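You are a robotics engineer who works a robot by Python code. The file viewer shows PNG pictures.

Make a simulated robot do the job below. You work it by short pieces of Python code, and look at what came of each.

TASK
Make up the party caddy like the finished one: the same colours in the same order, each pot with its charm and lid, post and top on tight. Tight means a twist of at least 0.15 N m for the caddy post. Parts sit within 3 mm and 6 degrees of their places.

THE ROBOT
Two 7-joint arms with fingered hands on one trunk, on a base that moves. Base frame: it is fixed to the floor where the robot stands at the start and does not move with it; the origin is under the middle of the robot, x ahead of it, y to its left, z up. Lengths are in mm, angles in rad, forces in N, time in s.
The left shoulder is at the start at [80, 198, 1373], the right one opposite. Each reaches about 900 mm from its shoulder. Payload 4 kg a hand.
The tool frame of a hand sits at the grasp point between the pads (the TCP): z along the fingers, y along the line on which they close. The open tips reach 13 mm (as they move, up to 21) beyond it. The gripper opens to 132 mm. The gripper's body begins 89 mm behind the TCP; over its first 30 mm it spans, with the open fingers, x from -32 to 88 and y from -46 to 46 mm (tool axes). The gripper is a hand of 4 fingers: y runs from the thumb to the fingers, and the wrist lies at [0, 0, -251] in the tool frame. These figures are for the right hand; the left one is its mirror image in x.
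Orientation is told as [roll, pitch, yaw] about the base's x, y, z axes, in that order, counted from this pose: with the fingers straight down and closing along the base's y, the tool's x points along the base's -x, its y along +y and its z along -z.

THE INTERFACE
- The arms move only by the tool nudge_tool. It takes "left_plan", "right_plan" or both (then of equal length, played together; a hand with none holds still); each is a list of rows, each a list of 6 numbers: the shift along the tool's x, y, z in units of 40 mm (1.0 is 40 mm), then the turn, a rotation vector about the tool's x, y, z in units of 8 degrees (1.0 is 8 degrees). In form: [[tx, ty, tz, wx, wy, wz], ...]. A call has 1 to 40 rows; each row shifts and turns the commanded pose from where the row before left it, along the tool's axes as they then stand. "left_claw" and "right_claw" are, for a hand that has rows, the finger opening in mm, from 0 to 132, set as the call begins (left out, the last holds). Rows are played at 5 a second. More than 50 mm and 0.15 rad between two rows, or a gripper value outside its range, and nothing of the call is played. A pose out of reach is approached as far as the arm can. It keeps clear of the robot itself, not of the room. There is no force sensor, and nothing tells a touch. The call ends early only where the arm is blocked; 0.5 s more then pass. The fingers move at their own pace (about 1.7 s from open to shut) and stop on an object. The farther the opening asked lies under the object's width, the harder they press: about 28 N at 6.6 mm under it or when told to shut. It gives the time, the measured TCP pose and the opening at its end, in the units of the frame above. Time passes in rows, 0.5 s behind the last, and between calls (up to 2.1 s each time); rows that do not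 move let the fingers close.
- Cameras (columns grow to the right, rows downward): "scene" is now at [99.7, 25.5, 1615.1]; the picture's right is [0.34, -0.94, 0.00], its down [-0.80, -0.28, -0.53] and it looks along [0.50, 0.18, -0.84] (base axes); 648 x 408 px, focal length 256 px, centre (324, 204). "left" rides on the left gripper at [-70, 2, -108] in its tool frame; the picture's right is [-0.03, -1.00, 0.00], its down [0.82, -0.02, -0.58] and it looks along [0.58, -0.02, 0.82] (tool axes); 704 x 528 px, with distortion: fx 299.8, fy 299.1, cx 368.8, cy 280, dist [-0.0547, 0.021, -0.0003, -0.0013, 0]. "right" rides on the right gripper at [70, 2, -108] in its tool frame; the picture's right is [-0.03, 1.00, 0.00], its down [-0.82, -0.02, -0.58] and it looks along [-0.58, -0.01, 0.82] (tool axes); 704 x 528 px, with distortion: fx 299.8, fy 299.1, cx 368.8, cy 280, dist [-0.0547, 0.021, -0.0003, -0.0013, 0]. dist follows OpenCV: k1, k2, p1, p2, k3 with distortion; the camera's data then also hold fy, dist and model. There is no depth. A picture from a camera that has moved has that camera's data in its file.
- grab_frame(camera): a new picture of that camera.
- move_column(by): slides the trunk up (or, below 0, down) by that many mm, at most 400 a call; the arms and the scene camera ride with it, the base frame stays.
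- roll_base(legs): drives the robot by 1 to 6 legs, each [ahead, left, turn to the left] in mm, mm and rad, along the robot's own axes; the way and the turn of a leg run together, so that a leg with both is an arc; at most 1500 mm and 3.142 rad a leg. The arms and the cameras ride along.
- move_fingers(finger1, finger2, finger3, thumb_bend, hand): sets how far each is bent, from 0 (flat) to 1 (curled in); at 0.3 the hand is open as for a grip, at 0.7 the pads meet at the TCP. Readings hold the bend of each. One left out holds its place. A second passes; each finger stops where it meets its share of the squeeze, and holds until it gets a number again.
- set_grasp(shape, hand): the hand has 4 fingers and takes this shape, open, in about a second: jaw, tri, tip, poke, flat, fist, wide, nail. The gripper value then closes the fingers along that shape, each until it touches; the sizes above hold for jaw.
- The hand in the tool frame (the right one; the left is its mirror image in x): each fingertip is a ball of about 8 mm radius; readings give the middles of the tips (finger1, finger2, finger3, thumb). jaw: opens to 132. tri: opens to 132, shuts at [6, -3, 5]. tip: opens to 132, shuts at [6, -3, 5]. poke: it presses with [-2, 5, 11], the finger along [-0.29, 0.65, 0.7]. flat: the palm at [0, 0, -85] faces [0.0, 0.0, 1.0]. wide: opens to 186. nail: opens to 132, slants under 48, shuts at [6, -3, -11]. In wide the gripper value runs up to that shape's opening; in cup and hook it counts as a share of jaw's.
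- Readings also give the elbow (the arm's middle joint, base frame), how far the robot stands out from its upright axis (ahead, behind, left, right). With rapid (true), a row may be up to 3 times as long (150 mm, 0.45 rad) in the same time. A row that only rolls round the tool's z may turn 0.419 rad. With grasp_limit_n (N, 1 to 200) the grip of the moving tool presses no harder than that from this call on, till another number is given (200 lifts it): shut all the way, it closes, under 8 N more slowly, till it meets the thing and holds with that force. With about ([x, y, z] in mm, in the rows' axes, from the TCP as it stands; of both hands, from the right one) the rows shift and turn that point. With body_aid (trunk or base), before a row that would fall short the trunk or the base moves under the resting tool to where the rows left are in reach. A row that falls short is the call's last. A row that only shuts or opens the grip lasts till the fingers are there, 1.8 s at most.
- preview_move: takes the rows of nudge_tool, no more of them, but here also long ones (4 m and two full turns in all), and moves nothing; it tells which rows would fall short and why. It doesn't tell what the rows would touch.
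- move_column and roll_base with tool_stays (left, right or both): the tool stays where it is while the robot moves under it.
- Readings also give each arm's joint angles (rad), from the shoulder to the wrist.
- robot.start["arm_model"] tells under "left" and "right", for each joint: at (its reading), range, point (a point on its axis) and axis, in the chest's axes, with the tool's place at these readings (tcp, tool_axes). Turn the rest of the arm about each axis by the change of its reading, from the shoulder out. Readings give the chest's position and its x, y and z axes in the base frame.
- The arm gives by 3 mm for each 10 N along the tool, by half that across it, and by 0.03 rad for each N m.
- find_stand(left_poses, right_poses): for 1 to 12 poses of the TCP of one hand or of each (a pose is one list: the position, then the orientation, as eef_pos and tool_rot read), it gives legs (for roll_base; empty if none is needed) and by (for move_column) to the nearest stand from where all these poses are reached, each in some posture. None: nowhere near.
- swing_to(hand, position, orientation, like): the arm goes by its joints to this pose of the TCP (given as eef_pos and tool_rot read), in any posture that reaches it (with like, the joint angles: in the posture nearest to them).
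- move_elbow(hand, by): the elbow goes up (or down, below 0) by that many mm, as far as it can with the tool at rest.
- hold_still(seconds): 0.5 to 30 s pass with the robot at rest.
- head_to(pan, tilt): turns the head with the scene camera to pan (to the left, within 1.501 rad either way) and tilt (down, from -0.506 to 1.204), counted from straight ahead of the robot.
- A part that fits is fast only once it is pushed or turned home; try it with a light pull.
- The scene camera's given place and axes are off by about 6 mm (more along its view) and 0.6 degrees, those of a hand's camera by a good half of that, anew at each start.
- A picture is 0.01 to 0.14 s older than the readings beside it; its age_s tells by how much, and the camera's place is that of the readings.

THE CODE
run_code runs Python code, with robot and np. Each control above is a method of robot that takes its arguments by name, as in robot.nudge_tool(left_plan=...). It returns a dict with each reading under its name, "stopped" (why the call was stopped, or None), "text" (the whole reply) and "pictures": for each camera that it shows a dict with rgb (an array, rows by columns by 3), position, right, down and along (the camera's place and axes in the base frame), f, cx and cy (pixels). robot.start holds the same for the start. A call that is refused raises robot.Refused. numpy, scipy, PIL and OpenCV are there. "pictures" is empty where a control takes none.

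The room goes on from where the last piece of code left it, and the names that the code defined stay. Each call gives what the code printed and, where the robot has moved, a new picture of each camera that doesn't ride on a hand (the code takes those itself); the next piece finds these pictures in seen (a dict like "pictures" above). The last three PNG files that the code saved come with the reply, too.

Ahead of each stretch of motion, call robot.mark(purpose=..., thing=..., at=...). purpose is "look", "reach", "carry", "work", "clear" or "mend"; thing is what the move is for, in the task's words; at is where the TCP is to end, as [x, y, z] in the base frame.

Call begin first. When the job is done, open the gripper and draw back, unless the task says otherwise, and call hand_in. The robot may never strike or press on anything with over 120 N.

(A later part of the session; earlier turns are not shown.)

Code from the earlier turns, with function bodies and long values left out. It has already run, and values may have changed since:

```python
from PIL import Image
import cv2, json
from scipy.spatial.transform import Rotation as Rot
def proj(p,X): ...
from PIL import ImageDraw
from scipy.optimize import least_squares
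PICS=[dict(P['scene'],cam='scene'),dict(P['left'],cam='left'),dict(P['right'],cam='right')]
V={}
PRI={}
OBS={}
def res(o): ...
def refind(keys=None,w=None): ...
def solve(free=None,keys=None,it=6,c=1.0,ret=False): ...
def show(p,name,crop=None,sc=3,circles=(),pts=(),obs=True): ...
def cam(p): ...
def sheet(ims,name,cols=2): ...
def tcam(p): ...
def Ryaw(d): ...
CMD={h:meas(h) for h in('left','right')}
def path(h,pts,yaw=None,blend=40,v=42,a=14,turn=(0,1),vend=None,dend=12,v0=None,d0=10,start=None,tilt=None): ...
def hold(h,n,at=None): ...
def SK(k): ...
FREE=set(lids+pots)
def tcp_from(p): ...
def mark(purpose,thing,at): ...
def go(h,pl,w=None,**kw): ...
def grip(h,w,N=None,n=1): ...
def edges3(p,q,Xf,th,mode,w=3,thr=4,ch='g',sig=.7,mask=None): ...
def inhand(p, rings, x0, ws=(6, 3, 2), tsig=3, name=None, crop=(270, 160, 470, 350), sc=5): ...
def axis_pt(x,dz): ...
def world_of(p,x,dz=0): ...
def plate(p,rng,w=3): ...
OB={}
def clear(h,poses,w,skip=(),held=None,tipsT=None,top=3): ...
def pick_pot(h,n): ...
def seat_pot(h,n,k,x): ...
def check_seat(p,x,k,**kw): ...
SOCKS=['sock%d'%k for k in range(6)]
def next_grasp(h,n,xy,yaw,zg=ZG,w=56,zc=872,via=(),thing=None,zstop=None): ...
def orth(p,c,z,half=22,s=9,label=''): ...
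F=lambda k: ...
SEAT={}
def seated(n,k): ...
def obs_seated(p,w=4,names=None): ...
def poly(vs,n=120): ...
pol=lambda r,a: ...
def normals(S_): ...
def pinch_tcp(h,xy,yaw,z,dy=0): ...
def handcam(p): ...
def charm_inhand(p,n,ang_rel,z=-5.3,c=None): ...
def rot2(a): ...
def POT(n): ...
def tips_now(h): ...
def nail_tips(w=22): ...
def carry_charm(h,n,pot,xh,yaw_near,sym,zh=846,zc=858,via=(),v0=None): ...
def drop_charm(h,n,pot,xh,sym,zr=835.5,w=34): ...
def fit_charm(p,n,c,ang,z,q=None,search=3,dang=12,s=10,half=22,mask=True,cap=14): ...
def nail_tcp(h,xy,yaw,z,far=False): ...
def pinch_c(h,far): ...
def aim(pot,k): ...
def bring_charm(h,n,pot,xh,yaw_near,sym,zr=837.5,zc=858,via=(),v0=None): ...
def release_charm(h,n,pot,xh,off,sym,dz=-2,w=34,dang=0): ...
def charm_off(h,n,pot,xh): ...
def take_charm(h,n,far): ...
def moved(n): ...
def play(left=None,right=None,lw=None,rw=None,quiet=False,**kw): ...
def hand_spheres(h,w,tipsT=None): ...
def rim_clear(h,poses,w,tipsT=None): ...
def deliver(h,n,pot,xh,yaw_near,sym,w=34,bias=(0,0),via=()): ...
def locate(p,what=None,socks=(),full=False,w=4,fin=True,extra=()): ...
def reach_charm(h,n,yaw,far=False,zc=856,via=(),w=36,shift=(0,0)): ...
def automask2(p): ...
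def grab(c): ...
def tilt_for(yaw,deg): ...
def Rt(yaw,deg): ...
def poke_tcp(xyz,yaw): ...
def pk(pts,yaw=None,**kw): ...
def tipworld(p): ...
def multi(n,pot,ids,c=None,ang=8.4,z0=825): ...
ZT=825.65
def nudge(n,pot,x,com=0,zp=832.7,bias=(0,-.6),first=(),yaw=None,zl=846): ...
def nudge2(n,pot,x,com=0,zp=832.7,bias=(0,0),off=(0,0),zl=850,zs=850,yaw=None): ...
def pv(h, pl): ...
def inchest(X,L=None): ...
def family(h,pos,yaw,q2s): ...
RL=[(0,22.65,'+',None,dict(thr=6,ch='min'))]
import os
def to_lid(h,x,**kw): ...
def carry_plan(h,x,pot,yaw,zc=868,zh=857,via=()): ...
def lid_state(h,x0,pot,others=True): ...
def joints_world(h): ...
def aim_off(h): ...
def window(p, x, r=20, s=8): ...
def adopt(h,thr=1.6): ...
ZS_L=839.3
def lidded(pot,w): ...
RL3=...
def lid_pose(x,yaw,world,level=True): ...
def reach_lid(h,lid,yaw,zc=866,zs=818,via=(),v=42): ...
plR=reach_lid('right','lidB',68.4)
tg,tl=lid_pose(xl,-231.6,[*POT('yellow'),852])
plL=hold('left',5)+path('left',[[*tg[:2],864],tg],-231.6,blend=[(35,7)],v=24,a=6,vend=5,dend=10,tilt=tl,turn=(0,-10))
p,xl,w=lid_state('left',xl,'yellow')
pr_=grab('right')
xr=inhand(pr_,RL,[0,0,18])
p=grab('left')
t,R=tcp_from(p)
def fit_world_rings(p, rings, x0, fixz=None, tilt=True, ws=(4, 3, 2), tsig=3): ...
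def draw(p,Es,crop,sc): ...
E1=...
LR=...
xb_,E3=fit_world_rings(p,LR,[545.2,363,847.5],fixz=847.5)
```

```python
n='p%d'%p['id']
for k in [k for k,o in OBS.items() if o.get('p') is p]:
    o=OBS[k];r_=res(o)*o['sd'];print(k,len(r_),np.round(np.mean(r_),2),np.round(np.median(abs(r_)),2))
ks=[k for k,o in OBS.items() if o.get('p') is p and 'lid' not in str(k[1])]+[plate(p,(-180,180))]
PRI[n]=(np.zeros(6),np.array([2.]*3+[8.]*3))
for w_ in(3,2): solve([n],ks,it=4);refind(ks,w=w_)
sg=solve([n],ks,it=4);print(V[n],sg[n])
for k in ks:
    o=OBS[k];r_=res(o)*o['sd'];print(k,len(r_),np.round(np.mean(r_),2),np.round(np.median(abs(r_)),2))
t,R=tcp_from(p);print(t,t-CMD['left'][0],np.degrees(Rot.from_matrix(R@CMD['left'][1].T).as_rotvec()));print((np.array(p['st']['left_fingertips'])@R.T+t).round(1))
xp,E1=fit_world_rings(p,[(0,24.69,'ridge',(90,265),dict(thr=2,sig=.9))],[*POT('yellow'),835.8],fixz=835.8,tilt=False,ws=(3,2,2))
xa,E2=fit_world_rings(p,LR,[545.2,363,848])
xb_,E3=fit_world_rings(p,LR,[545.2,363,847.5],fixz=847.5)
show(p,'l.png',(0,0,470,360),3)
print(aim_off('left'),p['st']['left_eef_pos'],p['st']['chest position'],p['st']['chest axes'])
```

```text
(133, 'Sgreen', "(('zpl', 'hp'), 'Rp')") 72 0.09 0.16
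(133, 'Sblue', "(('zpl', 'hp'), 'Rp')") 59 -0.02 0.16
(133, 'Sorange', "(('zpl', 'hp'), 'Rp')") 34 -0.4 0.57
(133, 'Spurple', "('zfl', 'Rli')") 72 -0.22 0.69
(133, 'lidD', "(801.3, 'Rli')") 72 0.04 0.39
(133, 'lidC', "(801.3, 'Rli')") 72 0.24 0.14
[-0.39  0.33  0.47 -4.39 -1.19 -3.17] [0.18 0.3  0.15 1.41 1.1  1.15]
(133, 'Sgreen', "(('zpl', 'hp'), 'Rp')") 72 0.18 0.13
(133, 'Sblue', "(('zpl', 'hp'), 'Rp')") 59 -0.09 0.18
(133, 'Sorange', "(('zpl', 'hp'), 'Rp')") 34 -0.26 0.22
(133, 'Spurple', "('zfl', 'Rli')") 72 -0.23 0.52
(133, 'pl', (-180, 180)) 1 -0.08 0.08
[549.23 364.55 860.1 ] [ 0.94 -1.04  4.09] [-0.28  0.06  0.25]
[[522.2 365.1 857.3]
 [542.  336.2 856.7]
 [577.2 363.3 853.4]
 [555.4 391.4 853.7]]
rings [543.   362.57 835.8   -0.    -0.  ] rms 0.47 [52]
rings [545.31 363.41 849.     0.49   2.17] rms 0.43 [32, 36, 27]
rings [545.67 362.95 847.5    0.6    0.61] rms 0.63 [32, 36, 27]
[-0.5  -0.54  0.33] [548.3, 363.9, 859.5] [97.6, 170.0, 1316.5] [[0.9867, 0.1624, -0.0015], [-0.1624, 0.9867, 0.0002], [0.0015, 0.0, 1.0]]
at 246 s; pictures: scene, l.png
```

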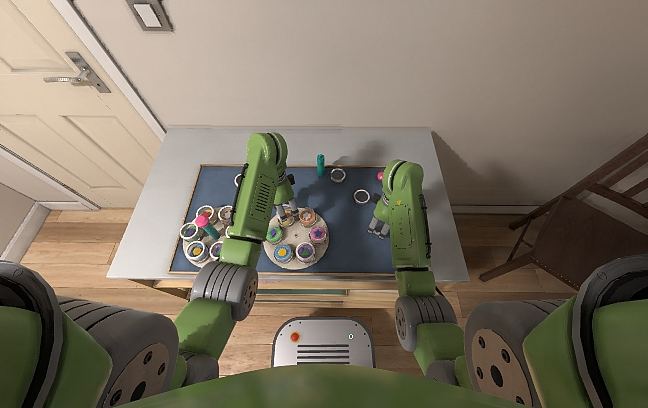

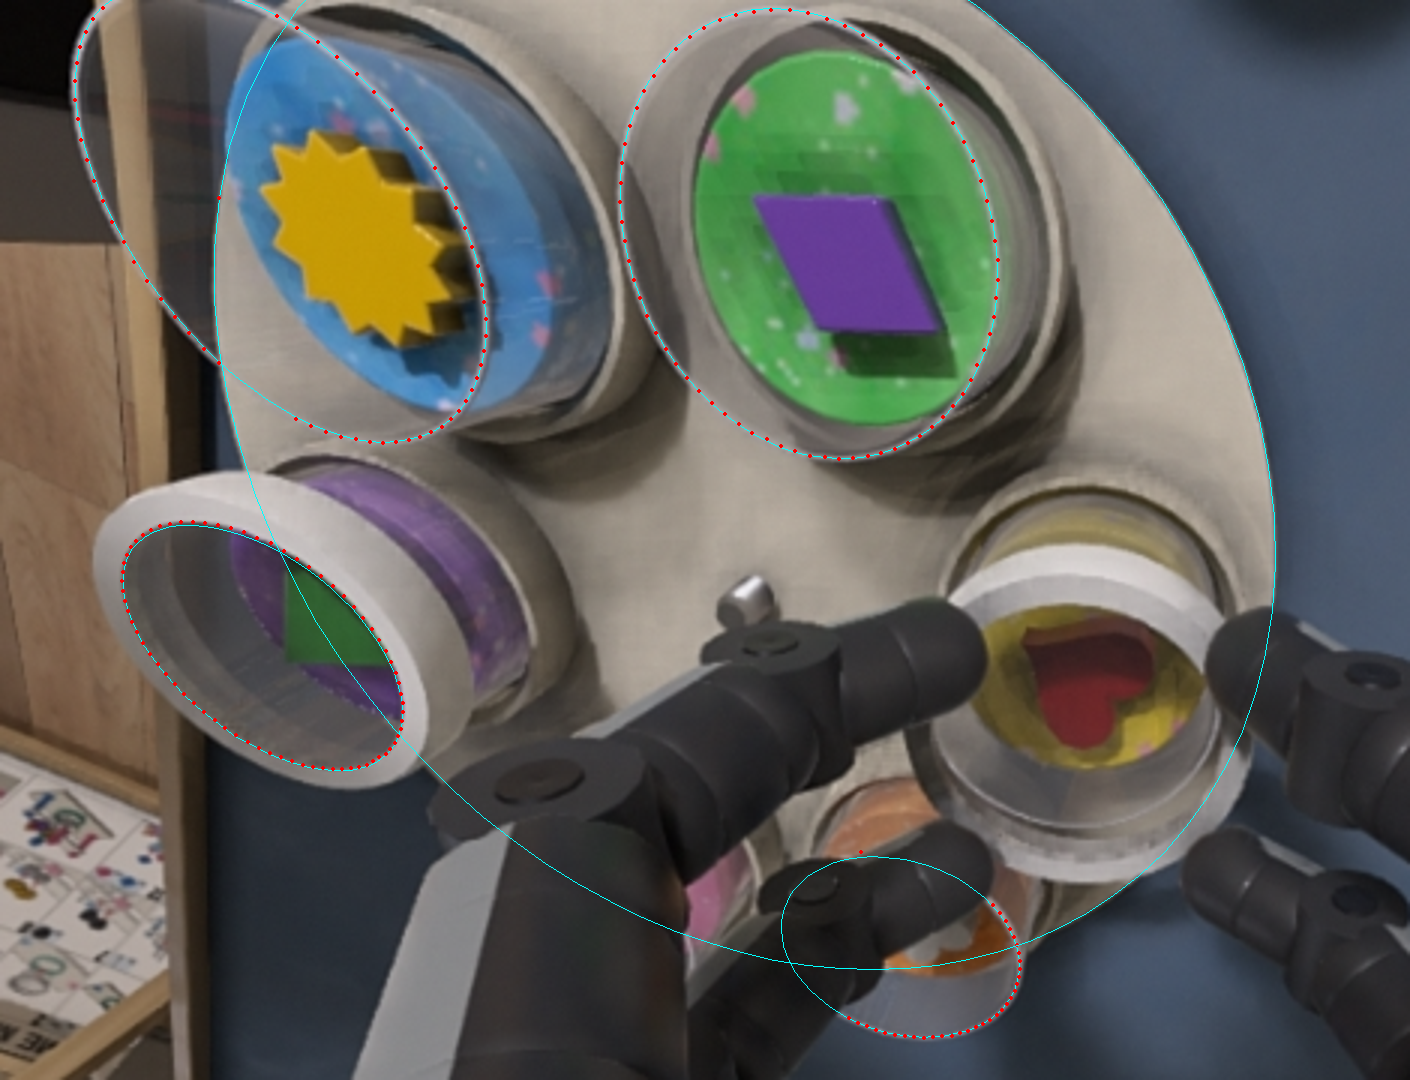

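```python
mark('mend','lid on the yellow pot: grip it anew',[545,363,846])
go('left',path('left',[CMD['left'][0]+[0,0,8]],v=5,a=4,tilt=tl),quiet=True)
p=grab('left');locate(p,extra=obs_seated(p,names=[n for n in SEAT if n not in('yellow','purple')]))
t,R=tcp_from(p);print(t,t-CMD['left'][0]);print((np.array(p['st']['left_fingertips'])@R.T+t).round(1),p['st']['left_width'])
xp,E1=fit_world_rings(p,[(0,24.69,'ridge',(90,265),dict(thr=2,sig=.9))],[*POT('yellow'),835.8],fixz=835.8,tilt=False,ws=(3,2,2))
xa,E2=fit_world_rings(p,LR,[545.2,363,847],ws=(8,5,3,2),tsig=10)
sheet([draw(p,E2,(290,160,440,310),5),show(p,None,(290,160,440,310),5,obs=False)],'l.png')
```

```text
pic 135 corr [-1.21 -0.97  0.12 -4.75  0.39  0.45] +- [0.17 0.19 0.1 ] n 320 med|r| 0.19
[547.99 364.76 865.83] [-0.3  -0.83  1.82]
[[517.9 363.6 862.4]
 [539.7 335.4 861.1]
 [576.1 364.3 859. ]
 [554.3 391.6 859.6]] 30.0
rings [545.97 363.83 835.8    0.     0.  ] rms 0.99 [43]
rings [540.68 366.64 853.14  -3.04   1.79] rms 0.77 [36, 13, 27]
at 247 s; pictures: scene, l.png
```

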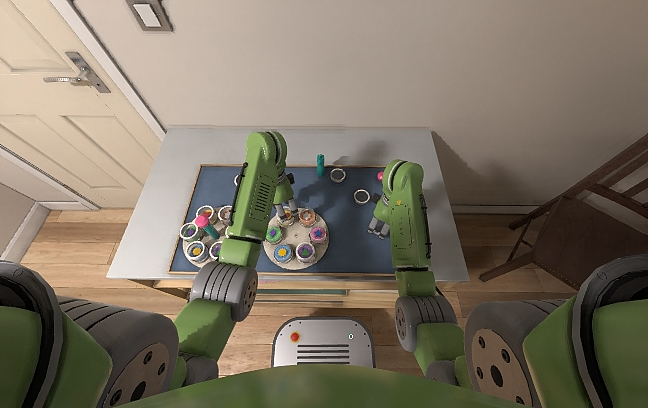

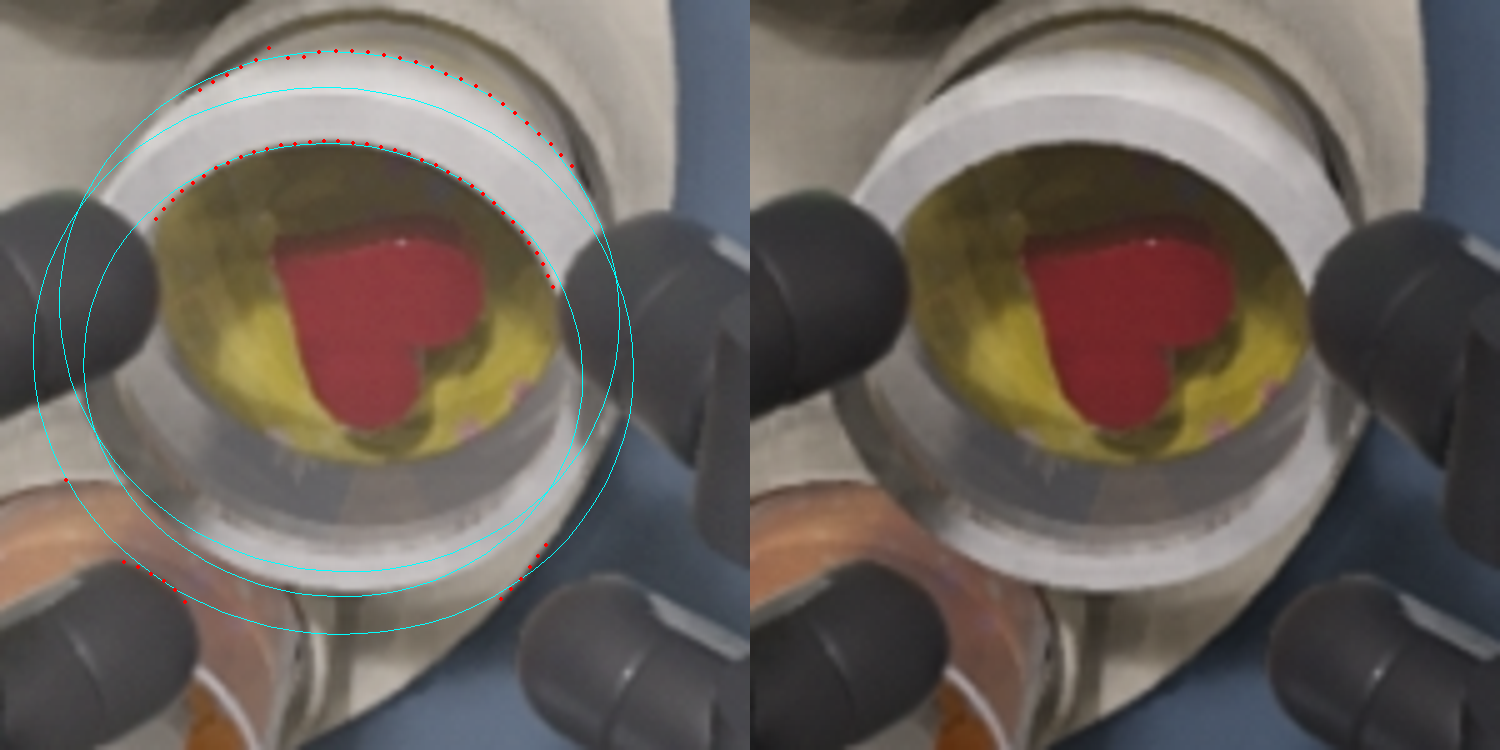

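```python
LR2=[(0,22.65,'+',(-75,75),dict(thr=6,ch='min')),(0,27.24,'-',(115,235),dict(thr=6,ch='min')),(-11.66,27.24,'-',(-35,35),dict(thr=6,ch='min'))]
q=cam(p);best=[]
# hand-picked edge points (zoomed picture -> pixels)
Z=lambda pts:(np.array(pts,float)/5+[290,160]-.5)
inner=Z([(160,215),(200,178),(260,150),(330,141),(400,150),(470,184),(520,230),(553,285)])
outer=Z([(340,589),(260,575),(200,547),(420,580),(490,548),(560,487),(603,420),(115,455),(85,400),(340,93),(250,103),(430,110),(170,140),(500,143)])
low=Z([(340,50),(260,61),(200,90),(420,62),(480,85),(540,130)])
def ringpts(x,dz,r):
    th=np.linspace(0,2*np.pi,1441);return proj(q,np.stack([r*np.cos(th),r*np.sin(th),np.full(len(th),float(dz))],1)@cv2.Rodrigues(np.radians([x[3],x[4],0.]))[0].T+x[:3])
from scipy.spatial import cKDTree
def f(x): return np.concatenate([cKDTree(ringpts(x,dz,r)).query(m)[0] for dz,r,m in((0,22.65,inner),(0,27.24,outer),(-11.66,27.24,low))])
for t0 in([0,0],[8,8],[-8,-8]):
    s=least_squares(f,np.r_[542,366,846,t0],diff_step=None,x_scale=1.,method='trf',jac=lambda x:np.stack([(f(x+e*.1)-f(x-e*.1))/.2 for e in np.eye(5)],1));print(s.x,np.sqrt(np.mean(s.fun**2)))
xa=s.x
sheet([draw(p,[(ringpts(xa,dz,r),m) for dz,r,m in((0,22.65,inner),(0,27.24,outer),(-11.66,27.24,low))],(290,160,440,310),5),show(grab('scene'),None,(250,170,340,260),8,obs=False)],'l.png')
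```

```text
[542.42 363.3  840.11   0.44   1.78] 0.6050637263518723
[542.42 363.3  840.12   0.47   1.76] 0.6050905677892431
[542.42 363.3  840.13   0.46   1.77] 0.605108885785046
at 247 s; pictures: l.png
```

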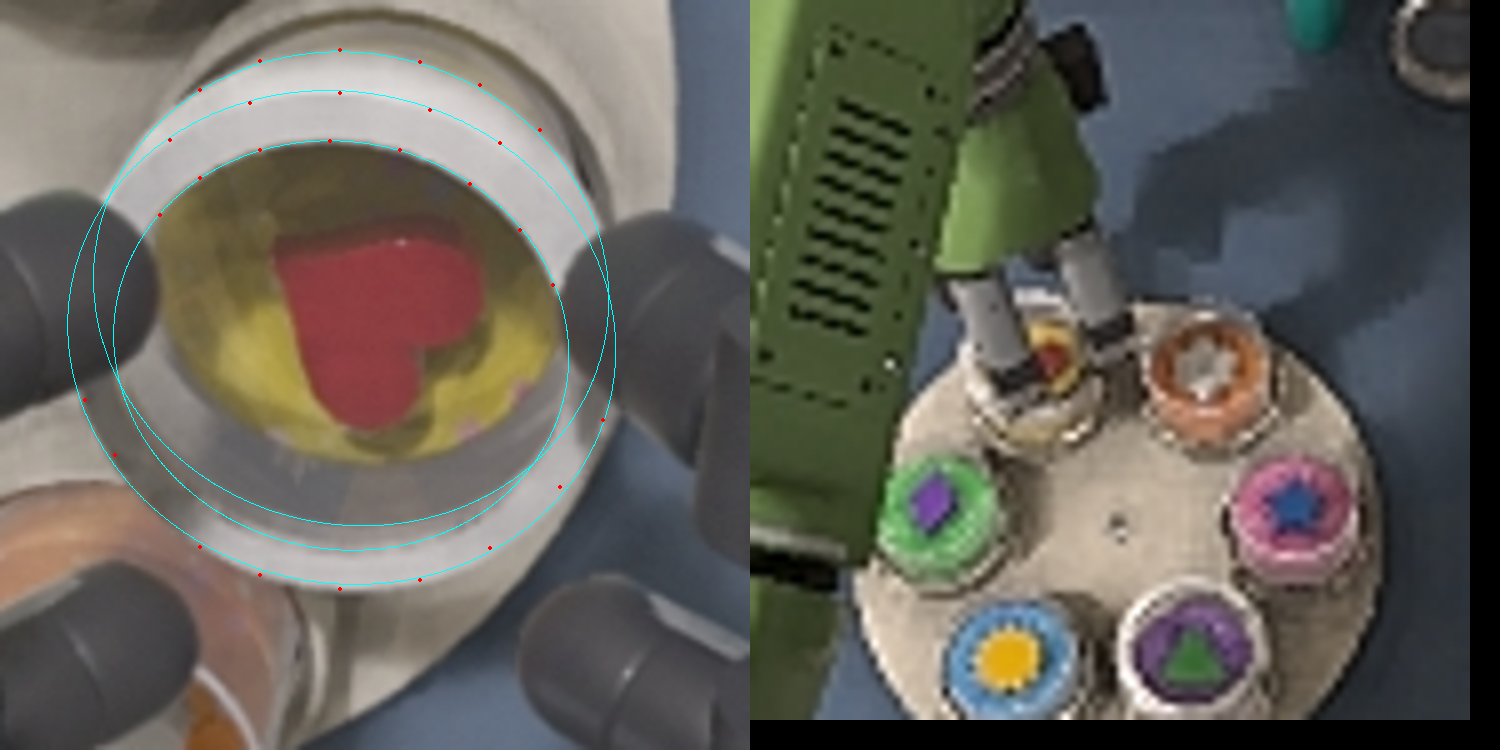

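```python
tg=np.array([542.6,363.2,840.0])
grip('left',54) if False else None
pl=path('left',[[*tg[:2],858]],v=4,a=3,turn=(0,1));pl+=path('left',[tg],v=9,a=4,vend=5,dend=6,start=pl[-1])
print(len(pl));go('left',pl,54)
p=grab('left');xl=inhand(p,RL,[0,0,1]);locate(p,extra=obs_seated(p,names=[n for n in SEAT if n not in('yellow','purple')]));w=world_of(p,xl);print(w,tcp_from(p)[0]-CMD['left'][0])
show(p,'l.png',(240,150,500,380),3.5,obs=False)
```

```text
7
left t=248.7 pos [543.  361.4 841.6] err [ 0.4 -1.8  1.6] rpy [  0.17  -0.17 128.46] rerr [0.03 0.24 0.06] w 53.4 q [-0.21 -0.26  0.98  1.1   2.29  2.31 -0.13] chest z 1316.4
   tips [[-18.6, 35.2, 4.8], [17.6, 35.3, 4.5], [17.8, -34.5, 5.2], [-18.2, -35.1, 4.5]]
inhand [-1.39 -0.62  1.43  0.28  0.37] rms 0.13 [90]
pic 137 corr [-0.09 -0.26 -0.65 -4.91  1.05 -2.02] +- [0.11 0.12 0.08] n 323 med|r| 0.25
[542.31 363.15 840.49] [ 0.1  -1.52  1.92]
at 249 s; pictures: scene, l.png
```

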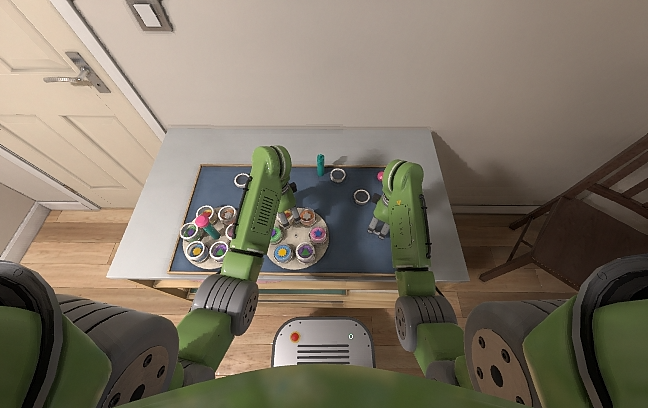

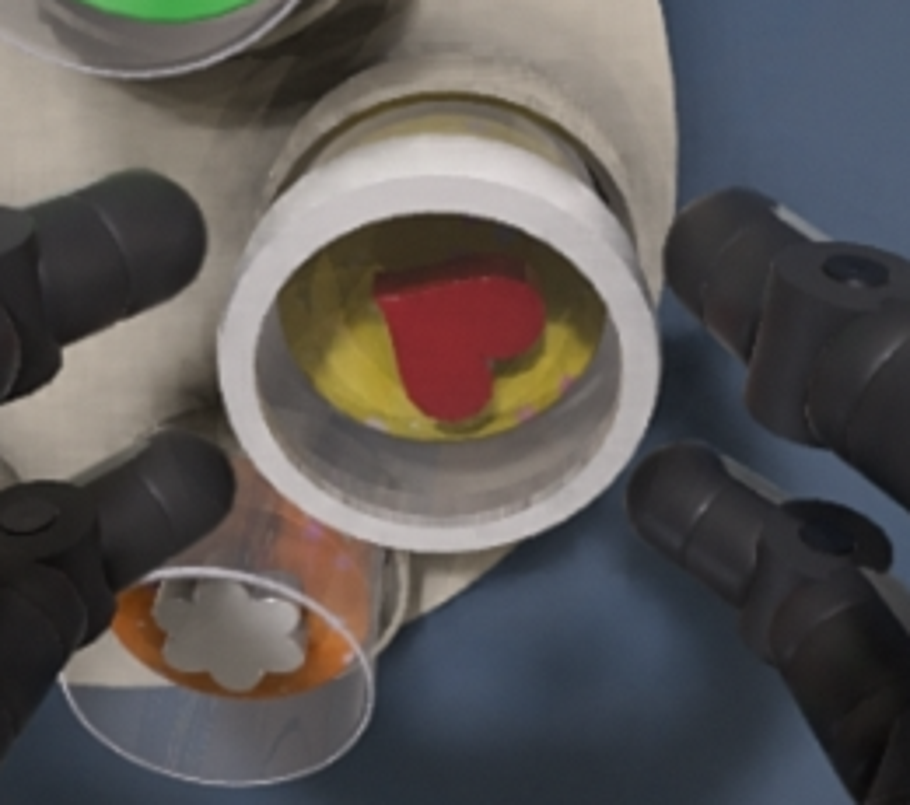

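```python
t,R=CMD['left']
go('left',path('left',[t+R@[-1.4,-2.2,2.0]],v=3,a=3),quiet=True)
grip('left',30,20)
p,xl,w=lid_state('left',[0,2,-.5],'yellow')
def press(h,x,pot,w,over=5.2):
    mark('work','lid of the %s pot: press it home'%pot,[*POT(pot),840])
    go(h,path(h,[CMD[h][0]+[0,0,ZS_L-w[2]-over]],v=3,a=3),quiet=True);adopt(h)
    return lid_state(h,x,pot)
def pull(h,x,pot,p_in,up=4):
    mark('work','lid of the %s pot: light pull'%pot,[*POT(pot),844])
    load=tcp_from(p_in)[0][2]-CMD[h][0][2]
    go(h,path(h,[CMD[h][0]+[0,0,load+.5+up]],v=4,a=3),quiet=True);adopt(h)
    p,x2,w=lid_state(h,x,pot);a,b=window(p_in,x),window(p,x2)
    sheet([show(p_in,None,(240,150,500,380),2.2,obs=False),show(p,None,(240,150,500,380),2.2,obs=False),Image.fromarray(((a.astype(int)-b)+128).clip(0,255).astype(np.uint8))],'l.png',3)
    return p,x2,w
p_in,x_in,w=press('left',xl,'yellow',w)
p,xl,w=pull('left',x_in,'yellow',p_in)
```

```text
left t=250.5 pos [542.2 363.1 839.5] err [-1.25 -2.56  1.5 ] rpy [  0.17  -0.17 128.46] rerr [0.03 0.24 0.06] w 40.2 q [-0.2  -0.25  0.97  1.1   2.3   2.3  -0.13] chest z 1316.4
   tips [[-18.0, 26.2, 3.9], [18.2, 26.2, 3.5], [18.4, -28.1, 3.9], [-18.7, -27.1, 4.7]]
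inhand [ 0.17 -0.13 -2.37 -0.19  0.53] rms 0.23 [90]
pic 138 corr [ 0.19 -0.82 -0.56 -4.34  0.02 -0.24] +- [0.1  0.12 0.07] n 368 med|r| 0.34
LID [543.55 364.45 841.84] off [-0.76  0.58] tilt [ 0.  -0.8] tcp seen-cmd [-0.12 -1.17  1.47] w 40.2
inhand [ 0.19  0.06 -2.96 -0.09  0.42] rms 0.25 [89]
pic 139 corr [ 0.78 -0.74 -0.3  -3.5   0.44 -1.27] +- [0.1  0.12 0.07] n 326 med|r| 0.31
LID [543.59 363.8  839.08] off [-0.73 -0.08] tilt [ 0.22 -0.6 ] tcp seen-cmd [ 0.06 -1.69  5.85] w 40.3
inhand [ 0.16  0.01 -2.43 -0.05  0.48] rms 0.23 [89]
pic 140 corr [ 0.59 -1.16 -0.25 -3.39 -0.36 -1.73] +- [0.1  0.13 0.07] n 371 med|r| 0.3
LID [543.54 364.43 843.96] off [-0.77  0.55] tilt [ 0.11 -0.67] tcp seen-cmd [-0.01 -1.12  0.91] w 40.3
at 252 s; pictures: scene, l.png
```

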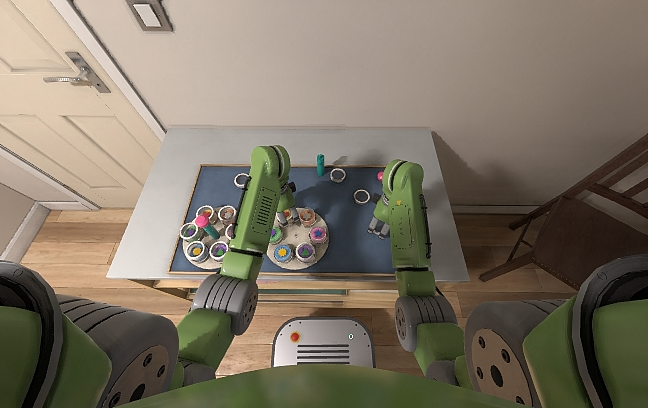

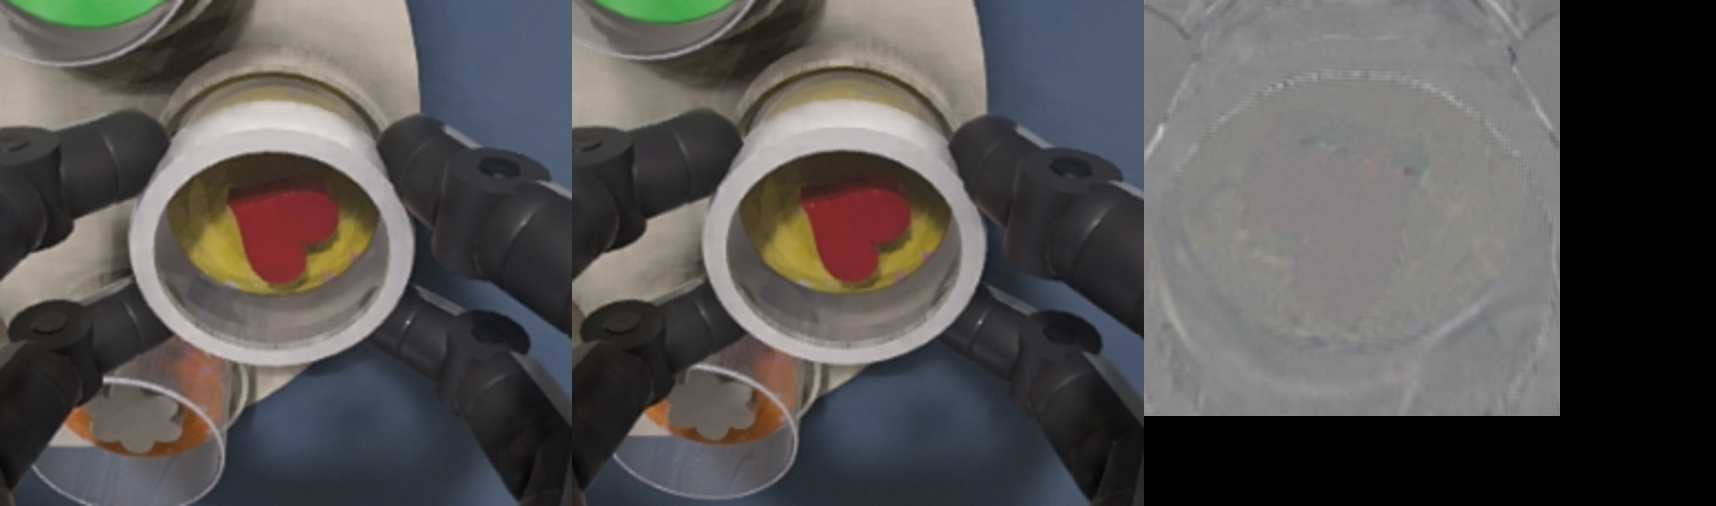

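```python
def setdown(h,x,pot,w,k):
    mark('work','%s pot: set it back'%pot,[*POT(pot),840])
    d=np.clip(SK(k)[:2]-w[:2],-1,1)*.7
    go(h,path(h,[CMD[h][0]+[*d,ZS_L-w[2]-1.8]],v=3.5,a=3),quiet=True);adopt(h)
    mark('clear','lid of the %s pot'%pot,CMD[h][0])
    grip(h,53)
    return lid_state(h,x+[0,0,1,0,0],pot)
def relshift(pa,xa,pb,xb):
    a,b=window(pa,xa).astype(np.float32),window(pb,xb).astype(np.float32);c=slice(208-105,208+105)
    fe=lambda I:(I[...,0]-I[...,1]+.5*(I[...,2]-I[...,1]))/(I.sum(2)+60)
    A,B=fe(a).astype(np.float32),fe(b).astype(np.float32)
    m=cv2.matchTemplate(B[208-135:208+135,208-135:208+135],A[c,c],cv2.TM_CCOEFF_NORMED);i,j=np.unravel_index(m.argmax(),m.shape)
    print('charm shift under the lid (tool x,y) mm',(i-30)/8,(j-30)/8,'score %.2f'%m.max())
p,xl,w=setdown('left',xl,'yellow',w,0)
x137=inhand(PICS[137],RL,[-1.4,-.6,1.4])
relshift(p_in,x_in,p,xl);relshift(p_in,x_in,PICS[137],x137)
for q_ in (p,PICS[137]):
    x_,E=fit_world_rings(q_,[(0,22.65,'+',(-180,177),dict(thr=5,ch='min'))],[*POT('purple'),839.2],tilt=False)
xh,Ih=fit_charm(p,'heart',w[:2],9,ZT,search=4,dang=8);print(xh[:2]-w[:2],xh[2]-8.4)
sheet([show(p,None,(240,150,500,380),2.2,obs=False),Ih],'l.png')
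```

```text
left t=254.2 pos [543.5 364.  834.5] err [ 0.01 -0.96  0.34] rpy [  0.23  -0.11 128.4 ] rerr [-0.05  0.25  0.  ] w 54.1 q [-0.2  -0.25  0.95  1.1   2.31  2.29 -0.12] chest z 1316.6
   tips [[-17.0, 33.8, 5.8], [17.8, 33.8, 5.1], [18.3, -34.4, 5.3], [-18.7, -34.3, 4.6]]
inhand [ 0.03 -0.21 -4.13  0.29  0.24] rms 0.1 [89]
pic 141 corr [ 0.41 -1.29 -1.59 -3.74 -1.28 -0.81] +- [0.1  0.11 0.07] n 327 med|r| 0.33
LID [543.42 363.32 839.34] off [-0.89 -0.56] tilt [ 0.15 -0.29] tcp seen-cmd [-0.27 -1.78  1.06] w 54.1
inhand [-1.39 -0.62  1.43  0.26  0.37] rms 0.13 [89]
charm shift under the lid (tool x,y) mm 0.0 0.125 score 1.00
charm shift under the lid (tool x,y) mm -0.25 -0.125 score 1.00
rings [433.76 278.05 840.    -0.     0.  ] rms 0.24 [89]
rings [433.5  277.76 839.63  -0.    -0.  ] rms 0.29 [98]
charm heart p 141 [544.22 362.63   8.97] q 0.59
[ 0.8  -0.69] 0.5695960388083865
at 254 s; pictures: scene, l.png
```

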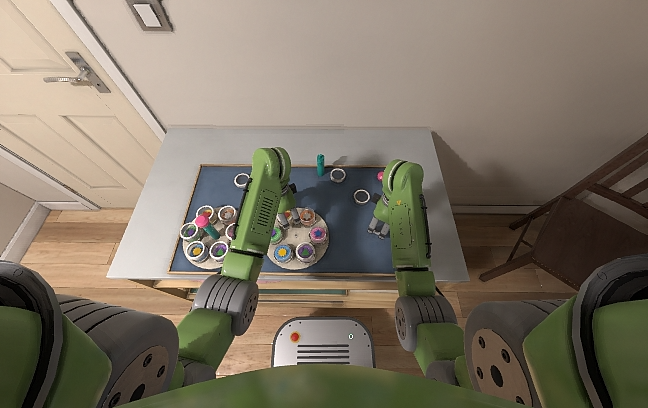

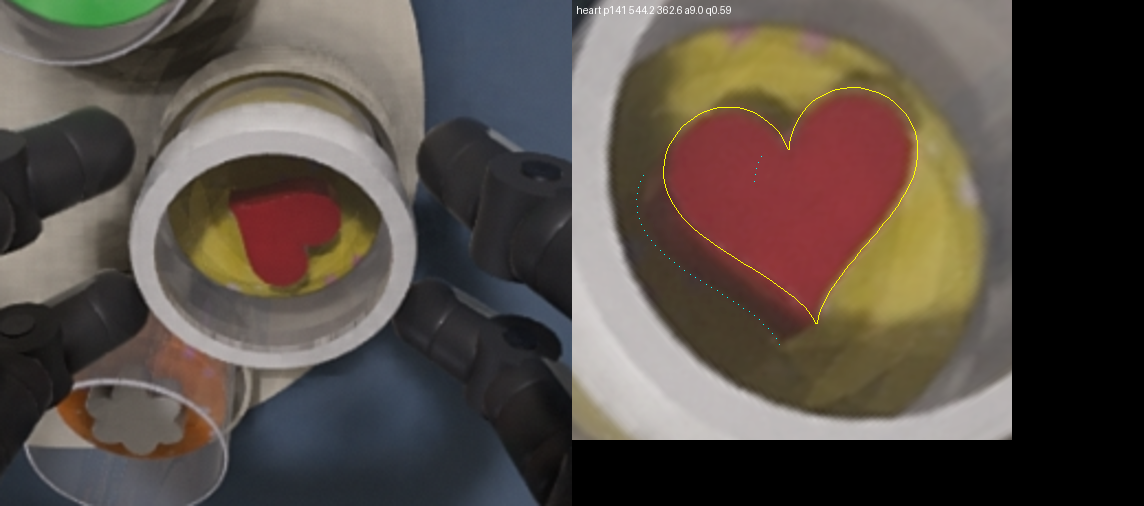

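```python
lidded('yellow',w);V['Spurple'][:]=[433.5,277.4]
def to_lid(h,x,zt=.3,**kw):
    t,R=CMD[h];return path(h,[t+R@[x[0],x[1]-.5,0]+[0,0,-5],t+R@[x[0],x[1]-.5,x[2]-zt]],blend=4,v=9,a=5,vend=4,dend=4,**kw)
mark('reach','lids',[*V['lidF'],801])
plL=reach_lid('left','lidF',-171.6);plR=to_lid('right',xr)
print(len(plL),clear('left',plL,53,skip=SOCKS))
play(left=plL,right=plR);adopt('left');adopt('right')
pl_=grab('left');pr_=grab('right');xl=inhand(pl_,RL,[0,0,18]);xr=inhand(pr_,RL,[0,0,2])
sheet([show(q_,None,(0,0,704,528),1,obs=False) for q_ in(pl_,pr_)],'l.png')
```

```text
13 [('yellow', 1.9), ('green', 7.3), ('lidF', 9.4)]
left t=257.3 pos [673.9 556.2 817.1] err [ 0.64 -1.81 -0.9 ] rpy [  -0.23   -0.11 -171.49] rerr [0.21 0.15 0.11] w 54.0 q [0.16 0.62 0.29 0.65 2.52 1.91 0.78] chest z 1316.6
   tips [[-17.0, 33.8, 5.8], [17.8, 33.8, 5.1], [18.3, -34.4, 5.3], [-19.2, -34.1, 4.9]]
right t=257.3 pos [566.4  58.  802.4] err [-0.23 -2.29  2.53] rpy [ 0.   -0.11 68.58] rerr [ 0.11 -0.04  0.18] w 52.9 q [-0.03 -0.26  0.69  1.38  2.32  2.28 -0.26] chest z 1316.6
   tips [[18.2, 34.5, 5.6], [-17.8, 33.7, 4.5], [-18.4, -34.8, 4.3], [18.4, -33.5, 5.2]]
inhand [-0.2  -1.74 18.82  0.01  0.81] rms 0.27 [89]
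inhand [ 0.17  0.07  2.83  0.11 -0.4 ] rms 0.3 [90]
at 257 s; pictures: scene, l.png
```

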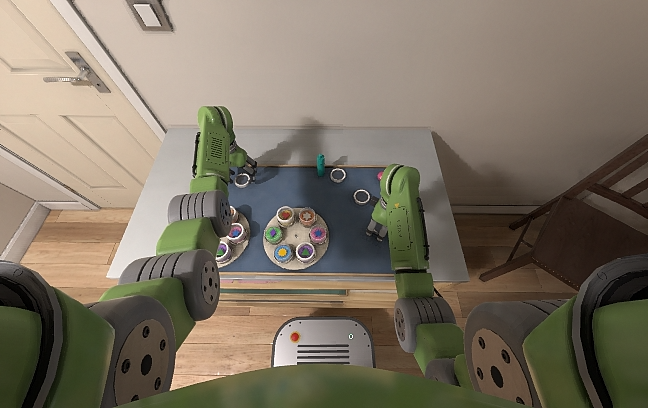

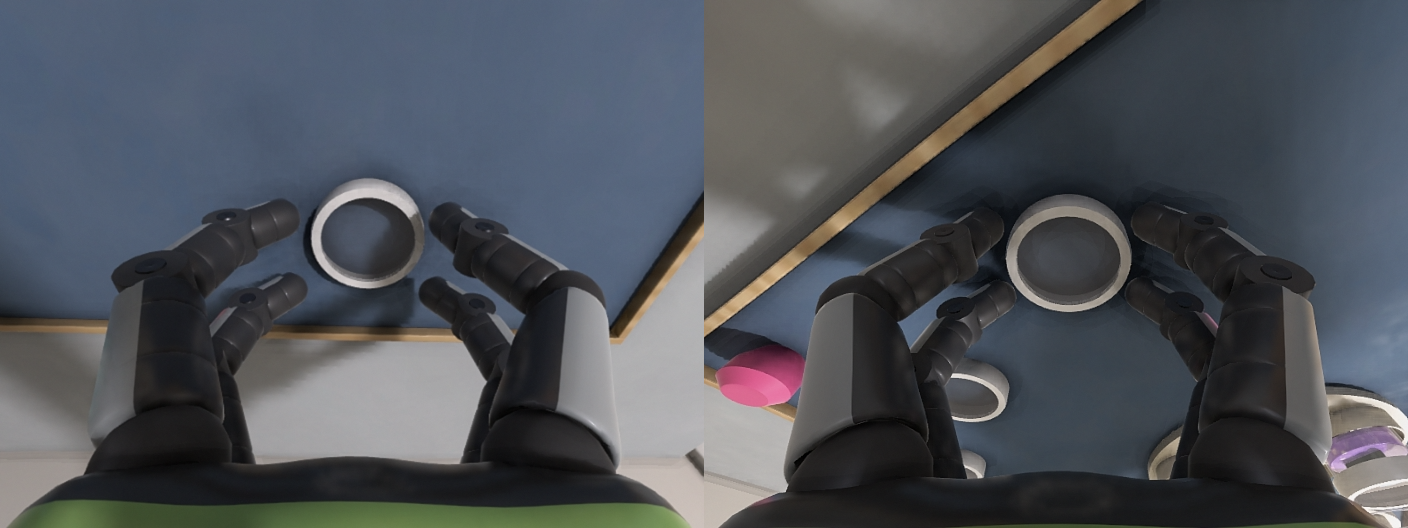

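```python
grip('right',30,20)
pr_=grab('right');xr=inhand(pr_,RL,[0,1,2]);FREE.discard('lidB');OB.pop('lidB')
assert xr[2]<2.6 and abs(xr[3])<2.5
def carry_plan(h,x,pot,yaw,zc=868,zl=851.5,via=(),v=40):
    tg,tl=lid_pose(x,yaw,[*POT(pot),zl],level=False)
    return path(h,[[*CMD[h][0][:2],zc]]+[[*v_,zc] for v_ in via]+[[*tg[:2],zc],tg],yaw,blend=[(42,40)]+[80]*len(via)+[(45,11)],turn=(25,-16),v=v,a=12,v0=10,d0=12,vend=6,dend=10)
plR=carry_plan('right',xr-[0,0,.7,0,0],'pink',8.4);plL=to_lid('left',xl,zt=1.5)
print(len(plR),clear('right',plR,40,held=(27.3,13.5),skip=SOCKS))
mark('carry','lid for the pink pot',plR[-1][0])
play(left=plL,right=plR);adopt('left');adopt('right')
p,xr,w=lid_state('right',xr,'pink')
pl_=grab('left');xl=inhand(pl_,RL,[0,0,2])
sheet([show(p,None,(0,0,704,528),1),show(p,None,(240,150,500,380),2.3,obs=False)],'l.png')
```

```text
right t=258.2 pos [566.1  59.4 801.2] err [-0.53 -0.89  1.33] rpy [ 0.   -0.11 68.47] rerr [ 0.11 -0.04  0.07] w 40.2 q [-0.03 -0.26  0.69  1.38  2.32  2.27 -0.26] chest z 1316.6
   tips [[17.9, 26.3, 4.0], [-18.5, 26.5, 4.6], [-17.9, -26.1, 4.3], [19.2, -25.6, 3.8]]
inhand [-0.27  0.15  1.88 -0.58 -0.24] rms 0.45 [87]
14 [('pink', 3.2), ('purple', 10.3), ('orange', 13.1)]
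left t=261.5 pos [674.1 558.7 802.4] err [ 1.36 -1.49  1.72] rpy [  -0.11    0.   -171.54] rerr [0.11 0.02 0.06] w 53.2 q [0.16 0.66 0.24 0.62 2.56 1.84 0.81] chest z 1316.7
   tips [[-17.0, 33.8, 5.8], [17.9, 34.7, 4.5], [17.7, -33.9, 5.3], [-19.2, -34.1, 4.9]]
right t=261.5 pos [499.7 248.2 853.3] err [ 0.35 -1.24  0.62] rpy [0.17 0.   8.42] rerr [0.17 0.03 0.02] w 40.0 q [-0.56 -0.05  0.49  1.56  2.04  2.65  1.04] chest z 1316.7
   tips [[17.9, 26.3, 4.0], [-18.5, 26.5, 4.6], [-17.9, -26.1, 4.3], [19.2, -25.6, 3.8]]
adopt right [ 0.   -1.94  0.  ]
inhand [-2.11 -0.42  7.05 -6.65 -3.16] rms 0.99 [66]
pic 145 corr [ 1.26 -1.65 -0.17 -4.73 -2.74 -1.54] +- [0.14 0.18 0.09] n 339 med|r| 0.38
LID [501.17 247.12 846.65] off [ 1.58 -2.51] tilt [2.34 7.12] tcp seen-cmd [-0.34 -0.29  1.01] w 40.0
inhand [-0.55  1.41  3.62 -0.02  0.5 ] rms 0.21 [90]
at 261 s; pictures: scene, l.png
```

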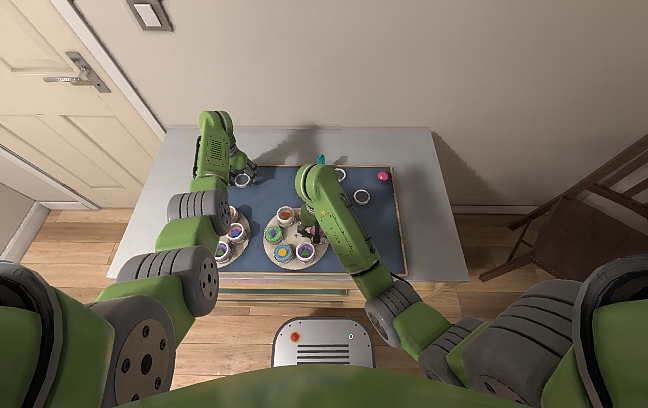

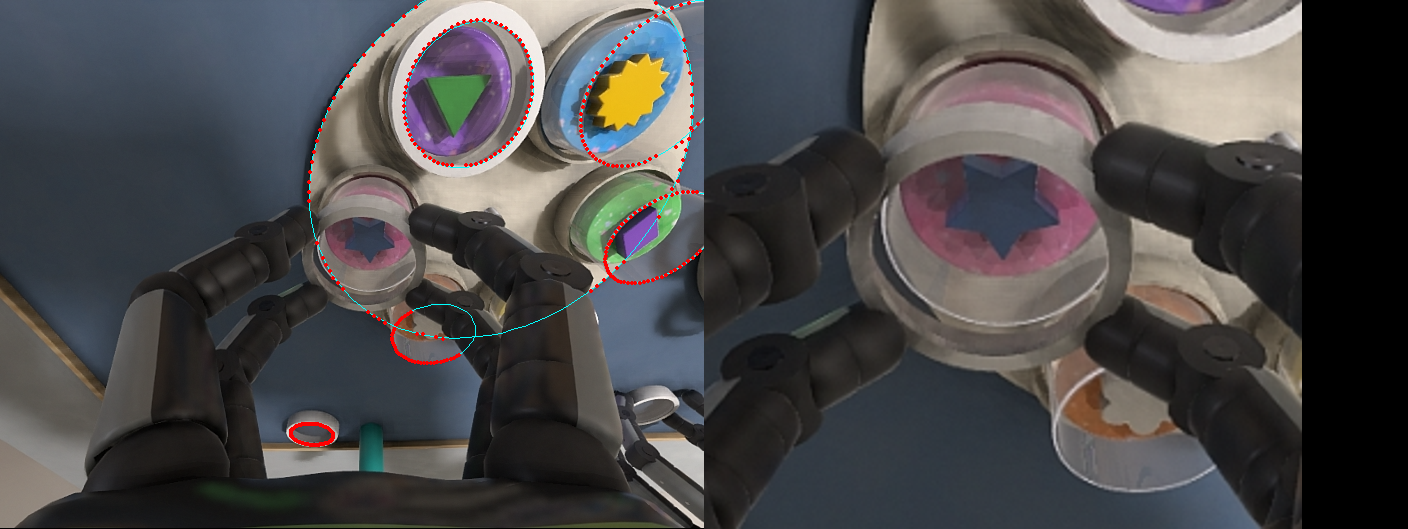

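```python
RLt=[(0,22.65,'+',100,dict(thr=3,ch='min')),(0,22.65,'+',-80,dict(thr=3,ch='min'))]
x_=inhand(p,RLt,[-.3,.15,1.2],ws=(2,1.5,1.5),name='l.png',crop=(290,170,440,320))
```

```text
inhand [-1.67 -0.69  5.81 -2.22 -3.42] rms 0.68 [51, 18]
at 261 s; pictures: l.png
```

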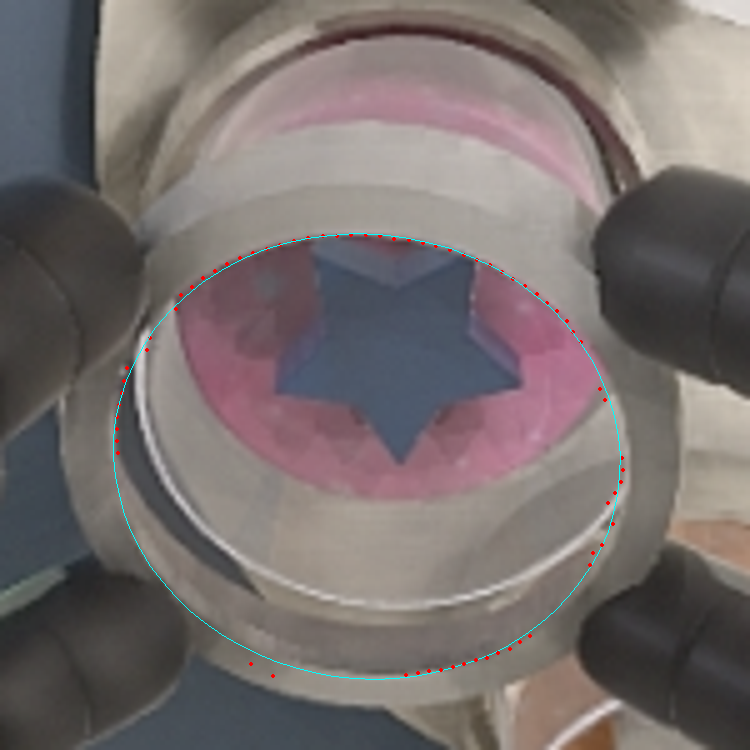

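```python
def handfit(p,sets,x0,crop=(290,170,440,320)):
    q=tcam(p);Z=lambda pts:(np.array(pts,float)/5+crop[:2]-.5);th=np.linspace(0,2*np.pi,2881)
    def rp(x,dz,r): return proj(q,np.stack([r*np.cos(th),r*np.sin(th),np.full(len(th),float(dz))],1)@cv2.Rodrigues(np.radians([x[3],x[4],0.]))[0].T+x[:3])
    def f(x):
        o=[]
        for dz,r,m in sets:
            c=rp(x,dz,r);m=Z(m);i=cKDTree(c).query(m)[1];t=c[(i+3)%2880]-c[(i-3)%2880];t/=np.linalg.norm(t,axis=1)[:,None];o.append((m-c[i])[:,0]*t[:,1]-(m-c[i])[:,1]*t[:,0])
        return np.concatenate(o)
    s=least_squares(f,np.array(x0,float),jac=lambda x:np.stack([(f(x+e*.1)-f(x-e*.1))/.2 for e in np.eye(5)],1));print('handfit',s.x,np.sqrt(np.mean(s.fun**2)).round(2));return s.x
RLa=[(0,22.65,'a',95,dict(thr=2,ch='min')),(0,22.65,'a',-60,dict(thr=1.5,ch='min')),(0,27.24,'a',None,dict(thr=1.5,ch='min')),(11.66,27.24,'a',35,dict(thr=2,ch='min'))]
for x0 in([-.5,-.3,3.3,0,0],[-.5,-.3,3.3,-3,0],[-1,-.5,4,-2,-2]):
    x_=inhand(p,RLa,x0,ws=(2,1.5,1),tsig=10,name='a.png',crop=(290,170,440,320))
xref=inhand(PICS[122],RLa,[-.36,1.74,1.09,0,0],ws=(2,1.5,1),tsig=10)
im=Image.fromarray(p['rgb']).crop((290,170,440,320)).resize((750,750),Image.BICUBIC)
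from PIL import ImageOps
sheet([Image.open('a.png'),ImageOps.autocontrast(im.convert('L'),cutoff=3).convert('RGB')],'l.png');os.remove('a.png')
```

```text
inhand [ 0.29 -0.38  2.55 -3.91  1.27] rms 0.51 [60, 40, 69, 18]
inhand [ 0.39 -0.37  2.37 -4.05  1.42] rms 0.5 [60, 40, 67, 20]
inhand [-0.32 -0.37  3.52 -3.77  0.28] rms 0.45 [61, 40, 67, 3]
inhand [-0.43  1.72  1.19  0.35  0.7 ] rms 0.45 [63, 41, 74, 20]
at 261 s; pictures: l.png
```

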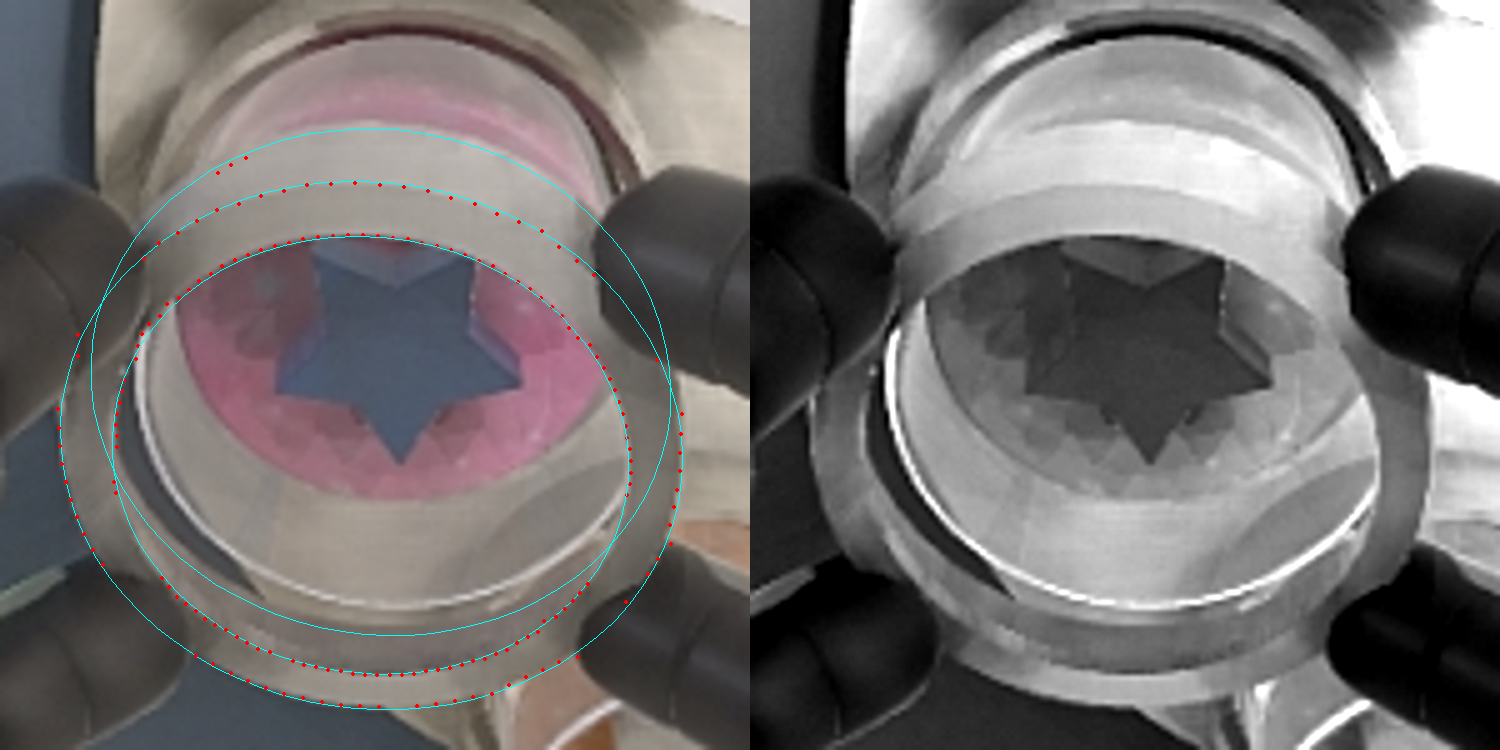

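```python
xr=np.array([0,-.38,3.0,-3.9,.8])
def rimfit(p,pot,rng=(95,265)):
    return fit_world_rings(p,[(0,24.69,'ridge',rng,dict(thr=3,sig=.9))],[*POT(pot),835.8],fixz=835.8,tilt=False,ws=(4,2,2))
xp,E1=rimfit(p,'pink');w=world_of(p,xr);wb=world_of(p,xr,11.66);print(w,wb,xp[:2],POT('pink'))
t,R=tcp_from(p);off=t-CMD['right'][0];print('off',off)
c=.5*(xp[:2]+POT('pink'))
xh=xr*[1,1,1,.7,.7];tg,tl=lid_pose(xh,8.4,[0,0,0]);Rh=Rot.from_rotvec(np.radians(tl)).as_matrix()@Ryaw(8.4)
tg=np.r_[c,832.0]-Rh@axis_pt(xr,11.66)-off
print(tg,CMD['right'][0],tl)
draw(p,E1,(290,170,440,320),5).save('l.png')
```

```text
rings [499.58 249.67 835.8    0.    -0.  ] rms 0.27 [53]
[499.07 246.85 850.69] [498.83 247.63 839.06] [499.58 249.67] [499.59 249.63]
off [-0.34 -0.29  1.01]
[499.91 250.22 845.63] [499.35 247.5  852.68] [-2.62 -0.95  0.  ]
at 261 s; pictures: l.png
```

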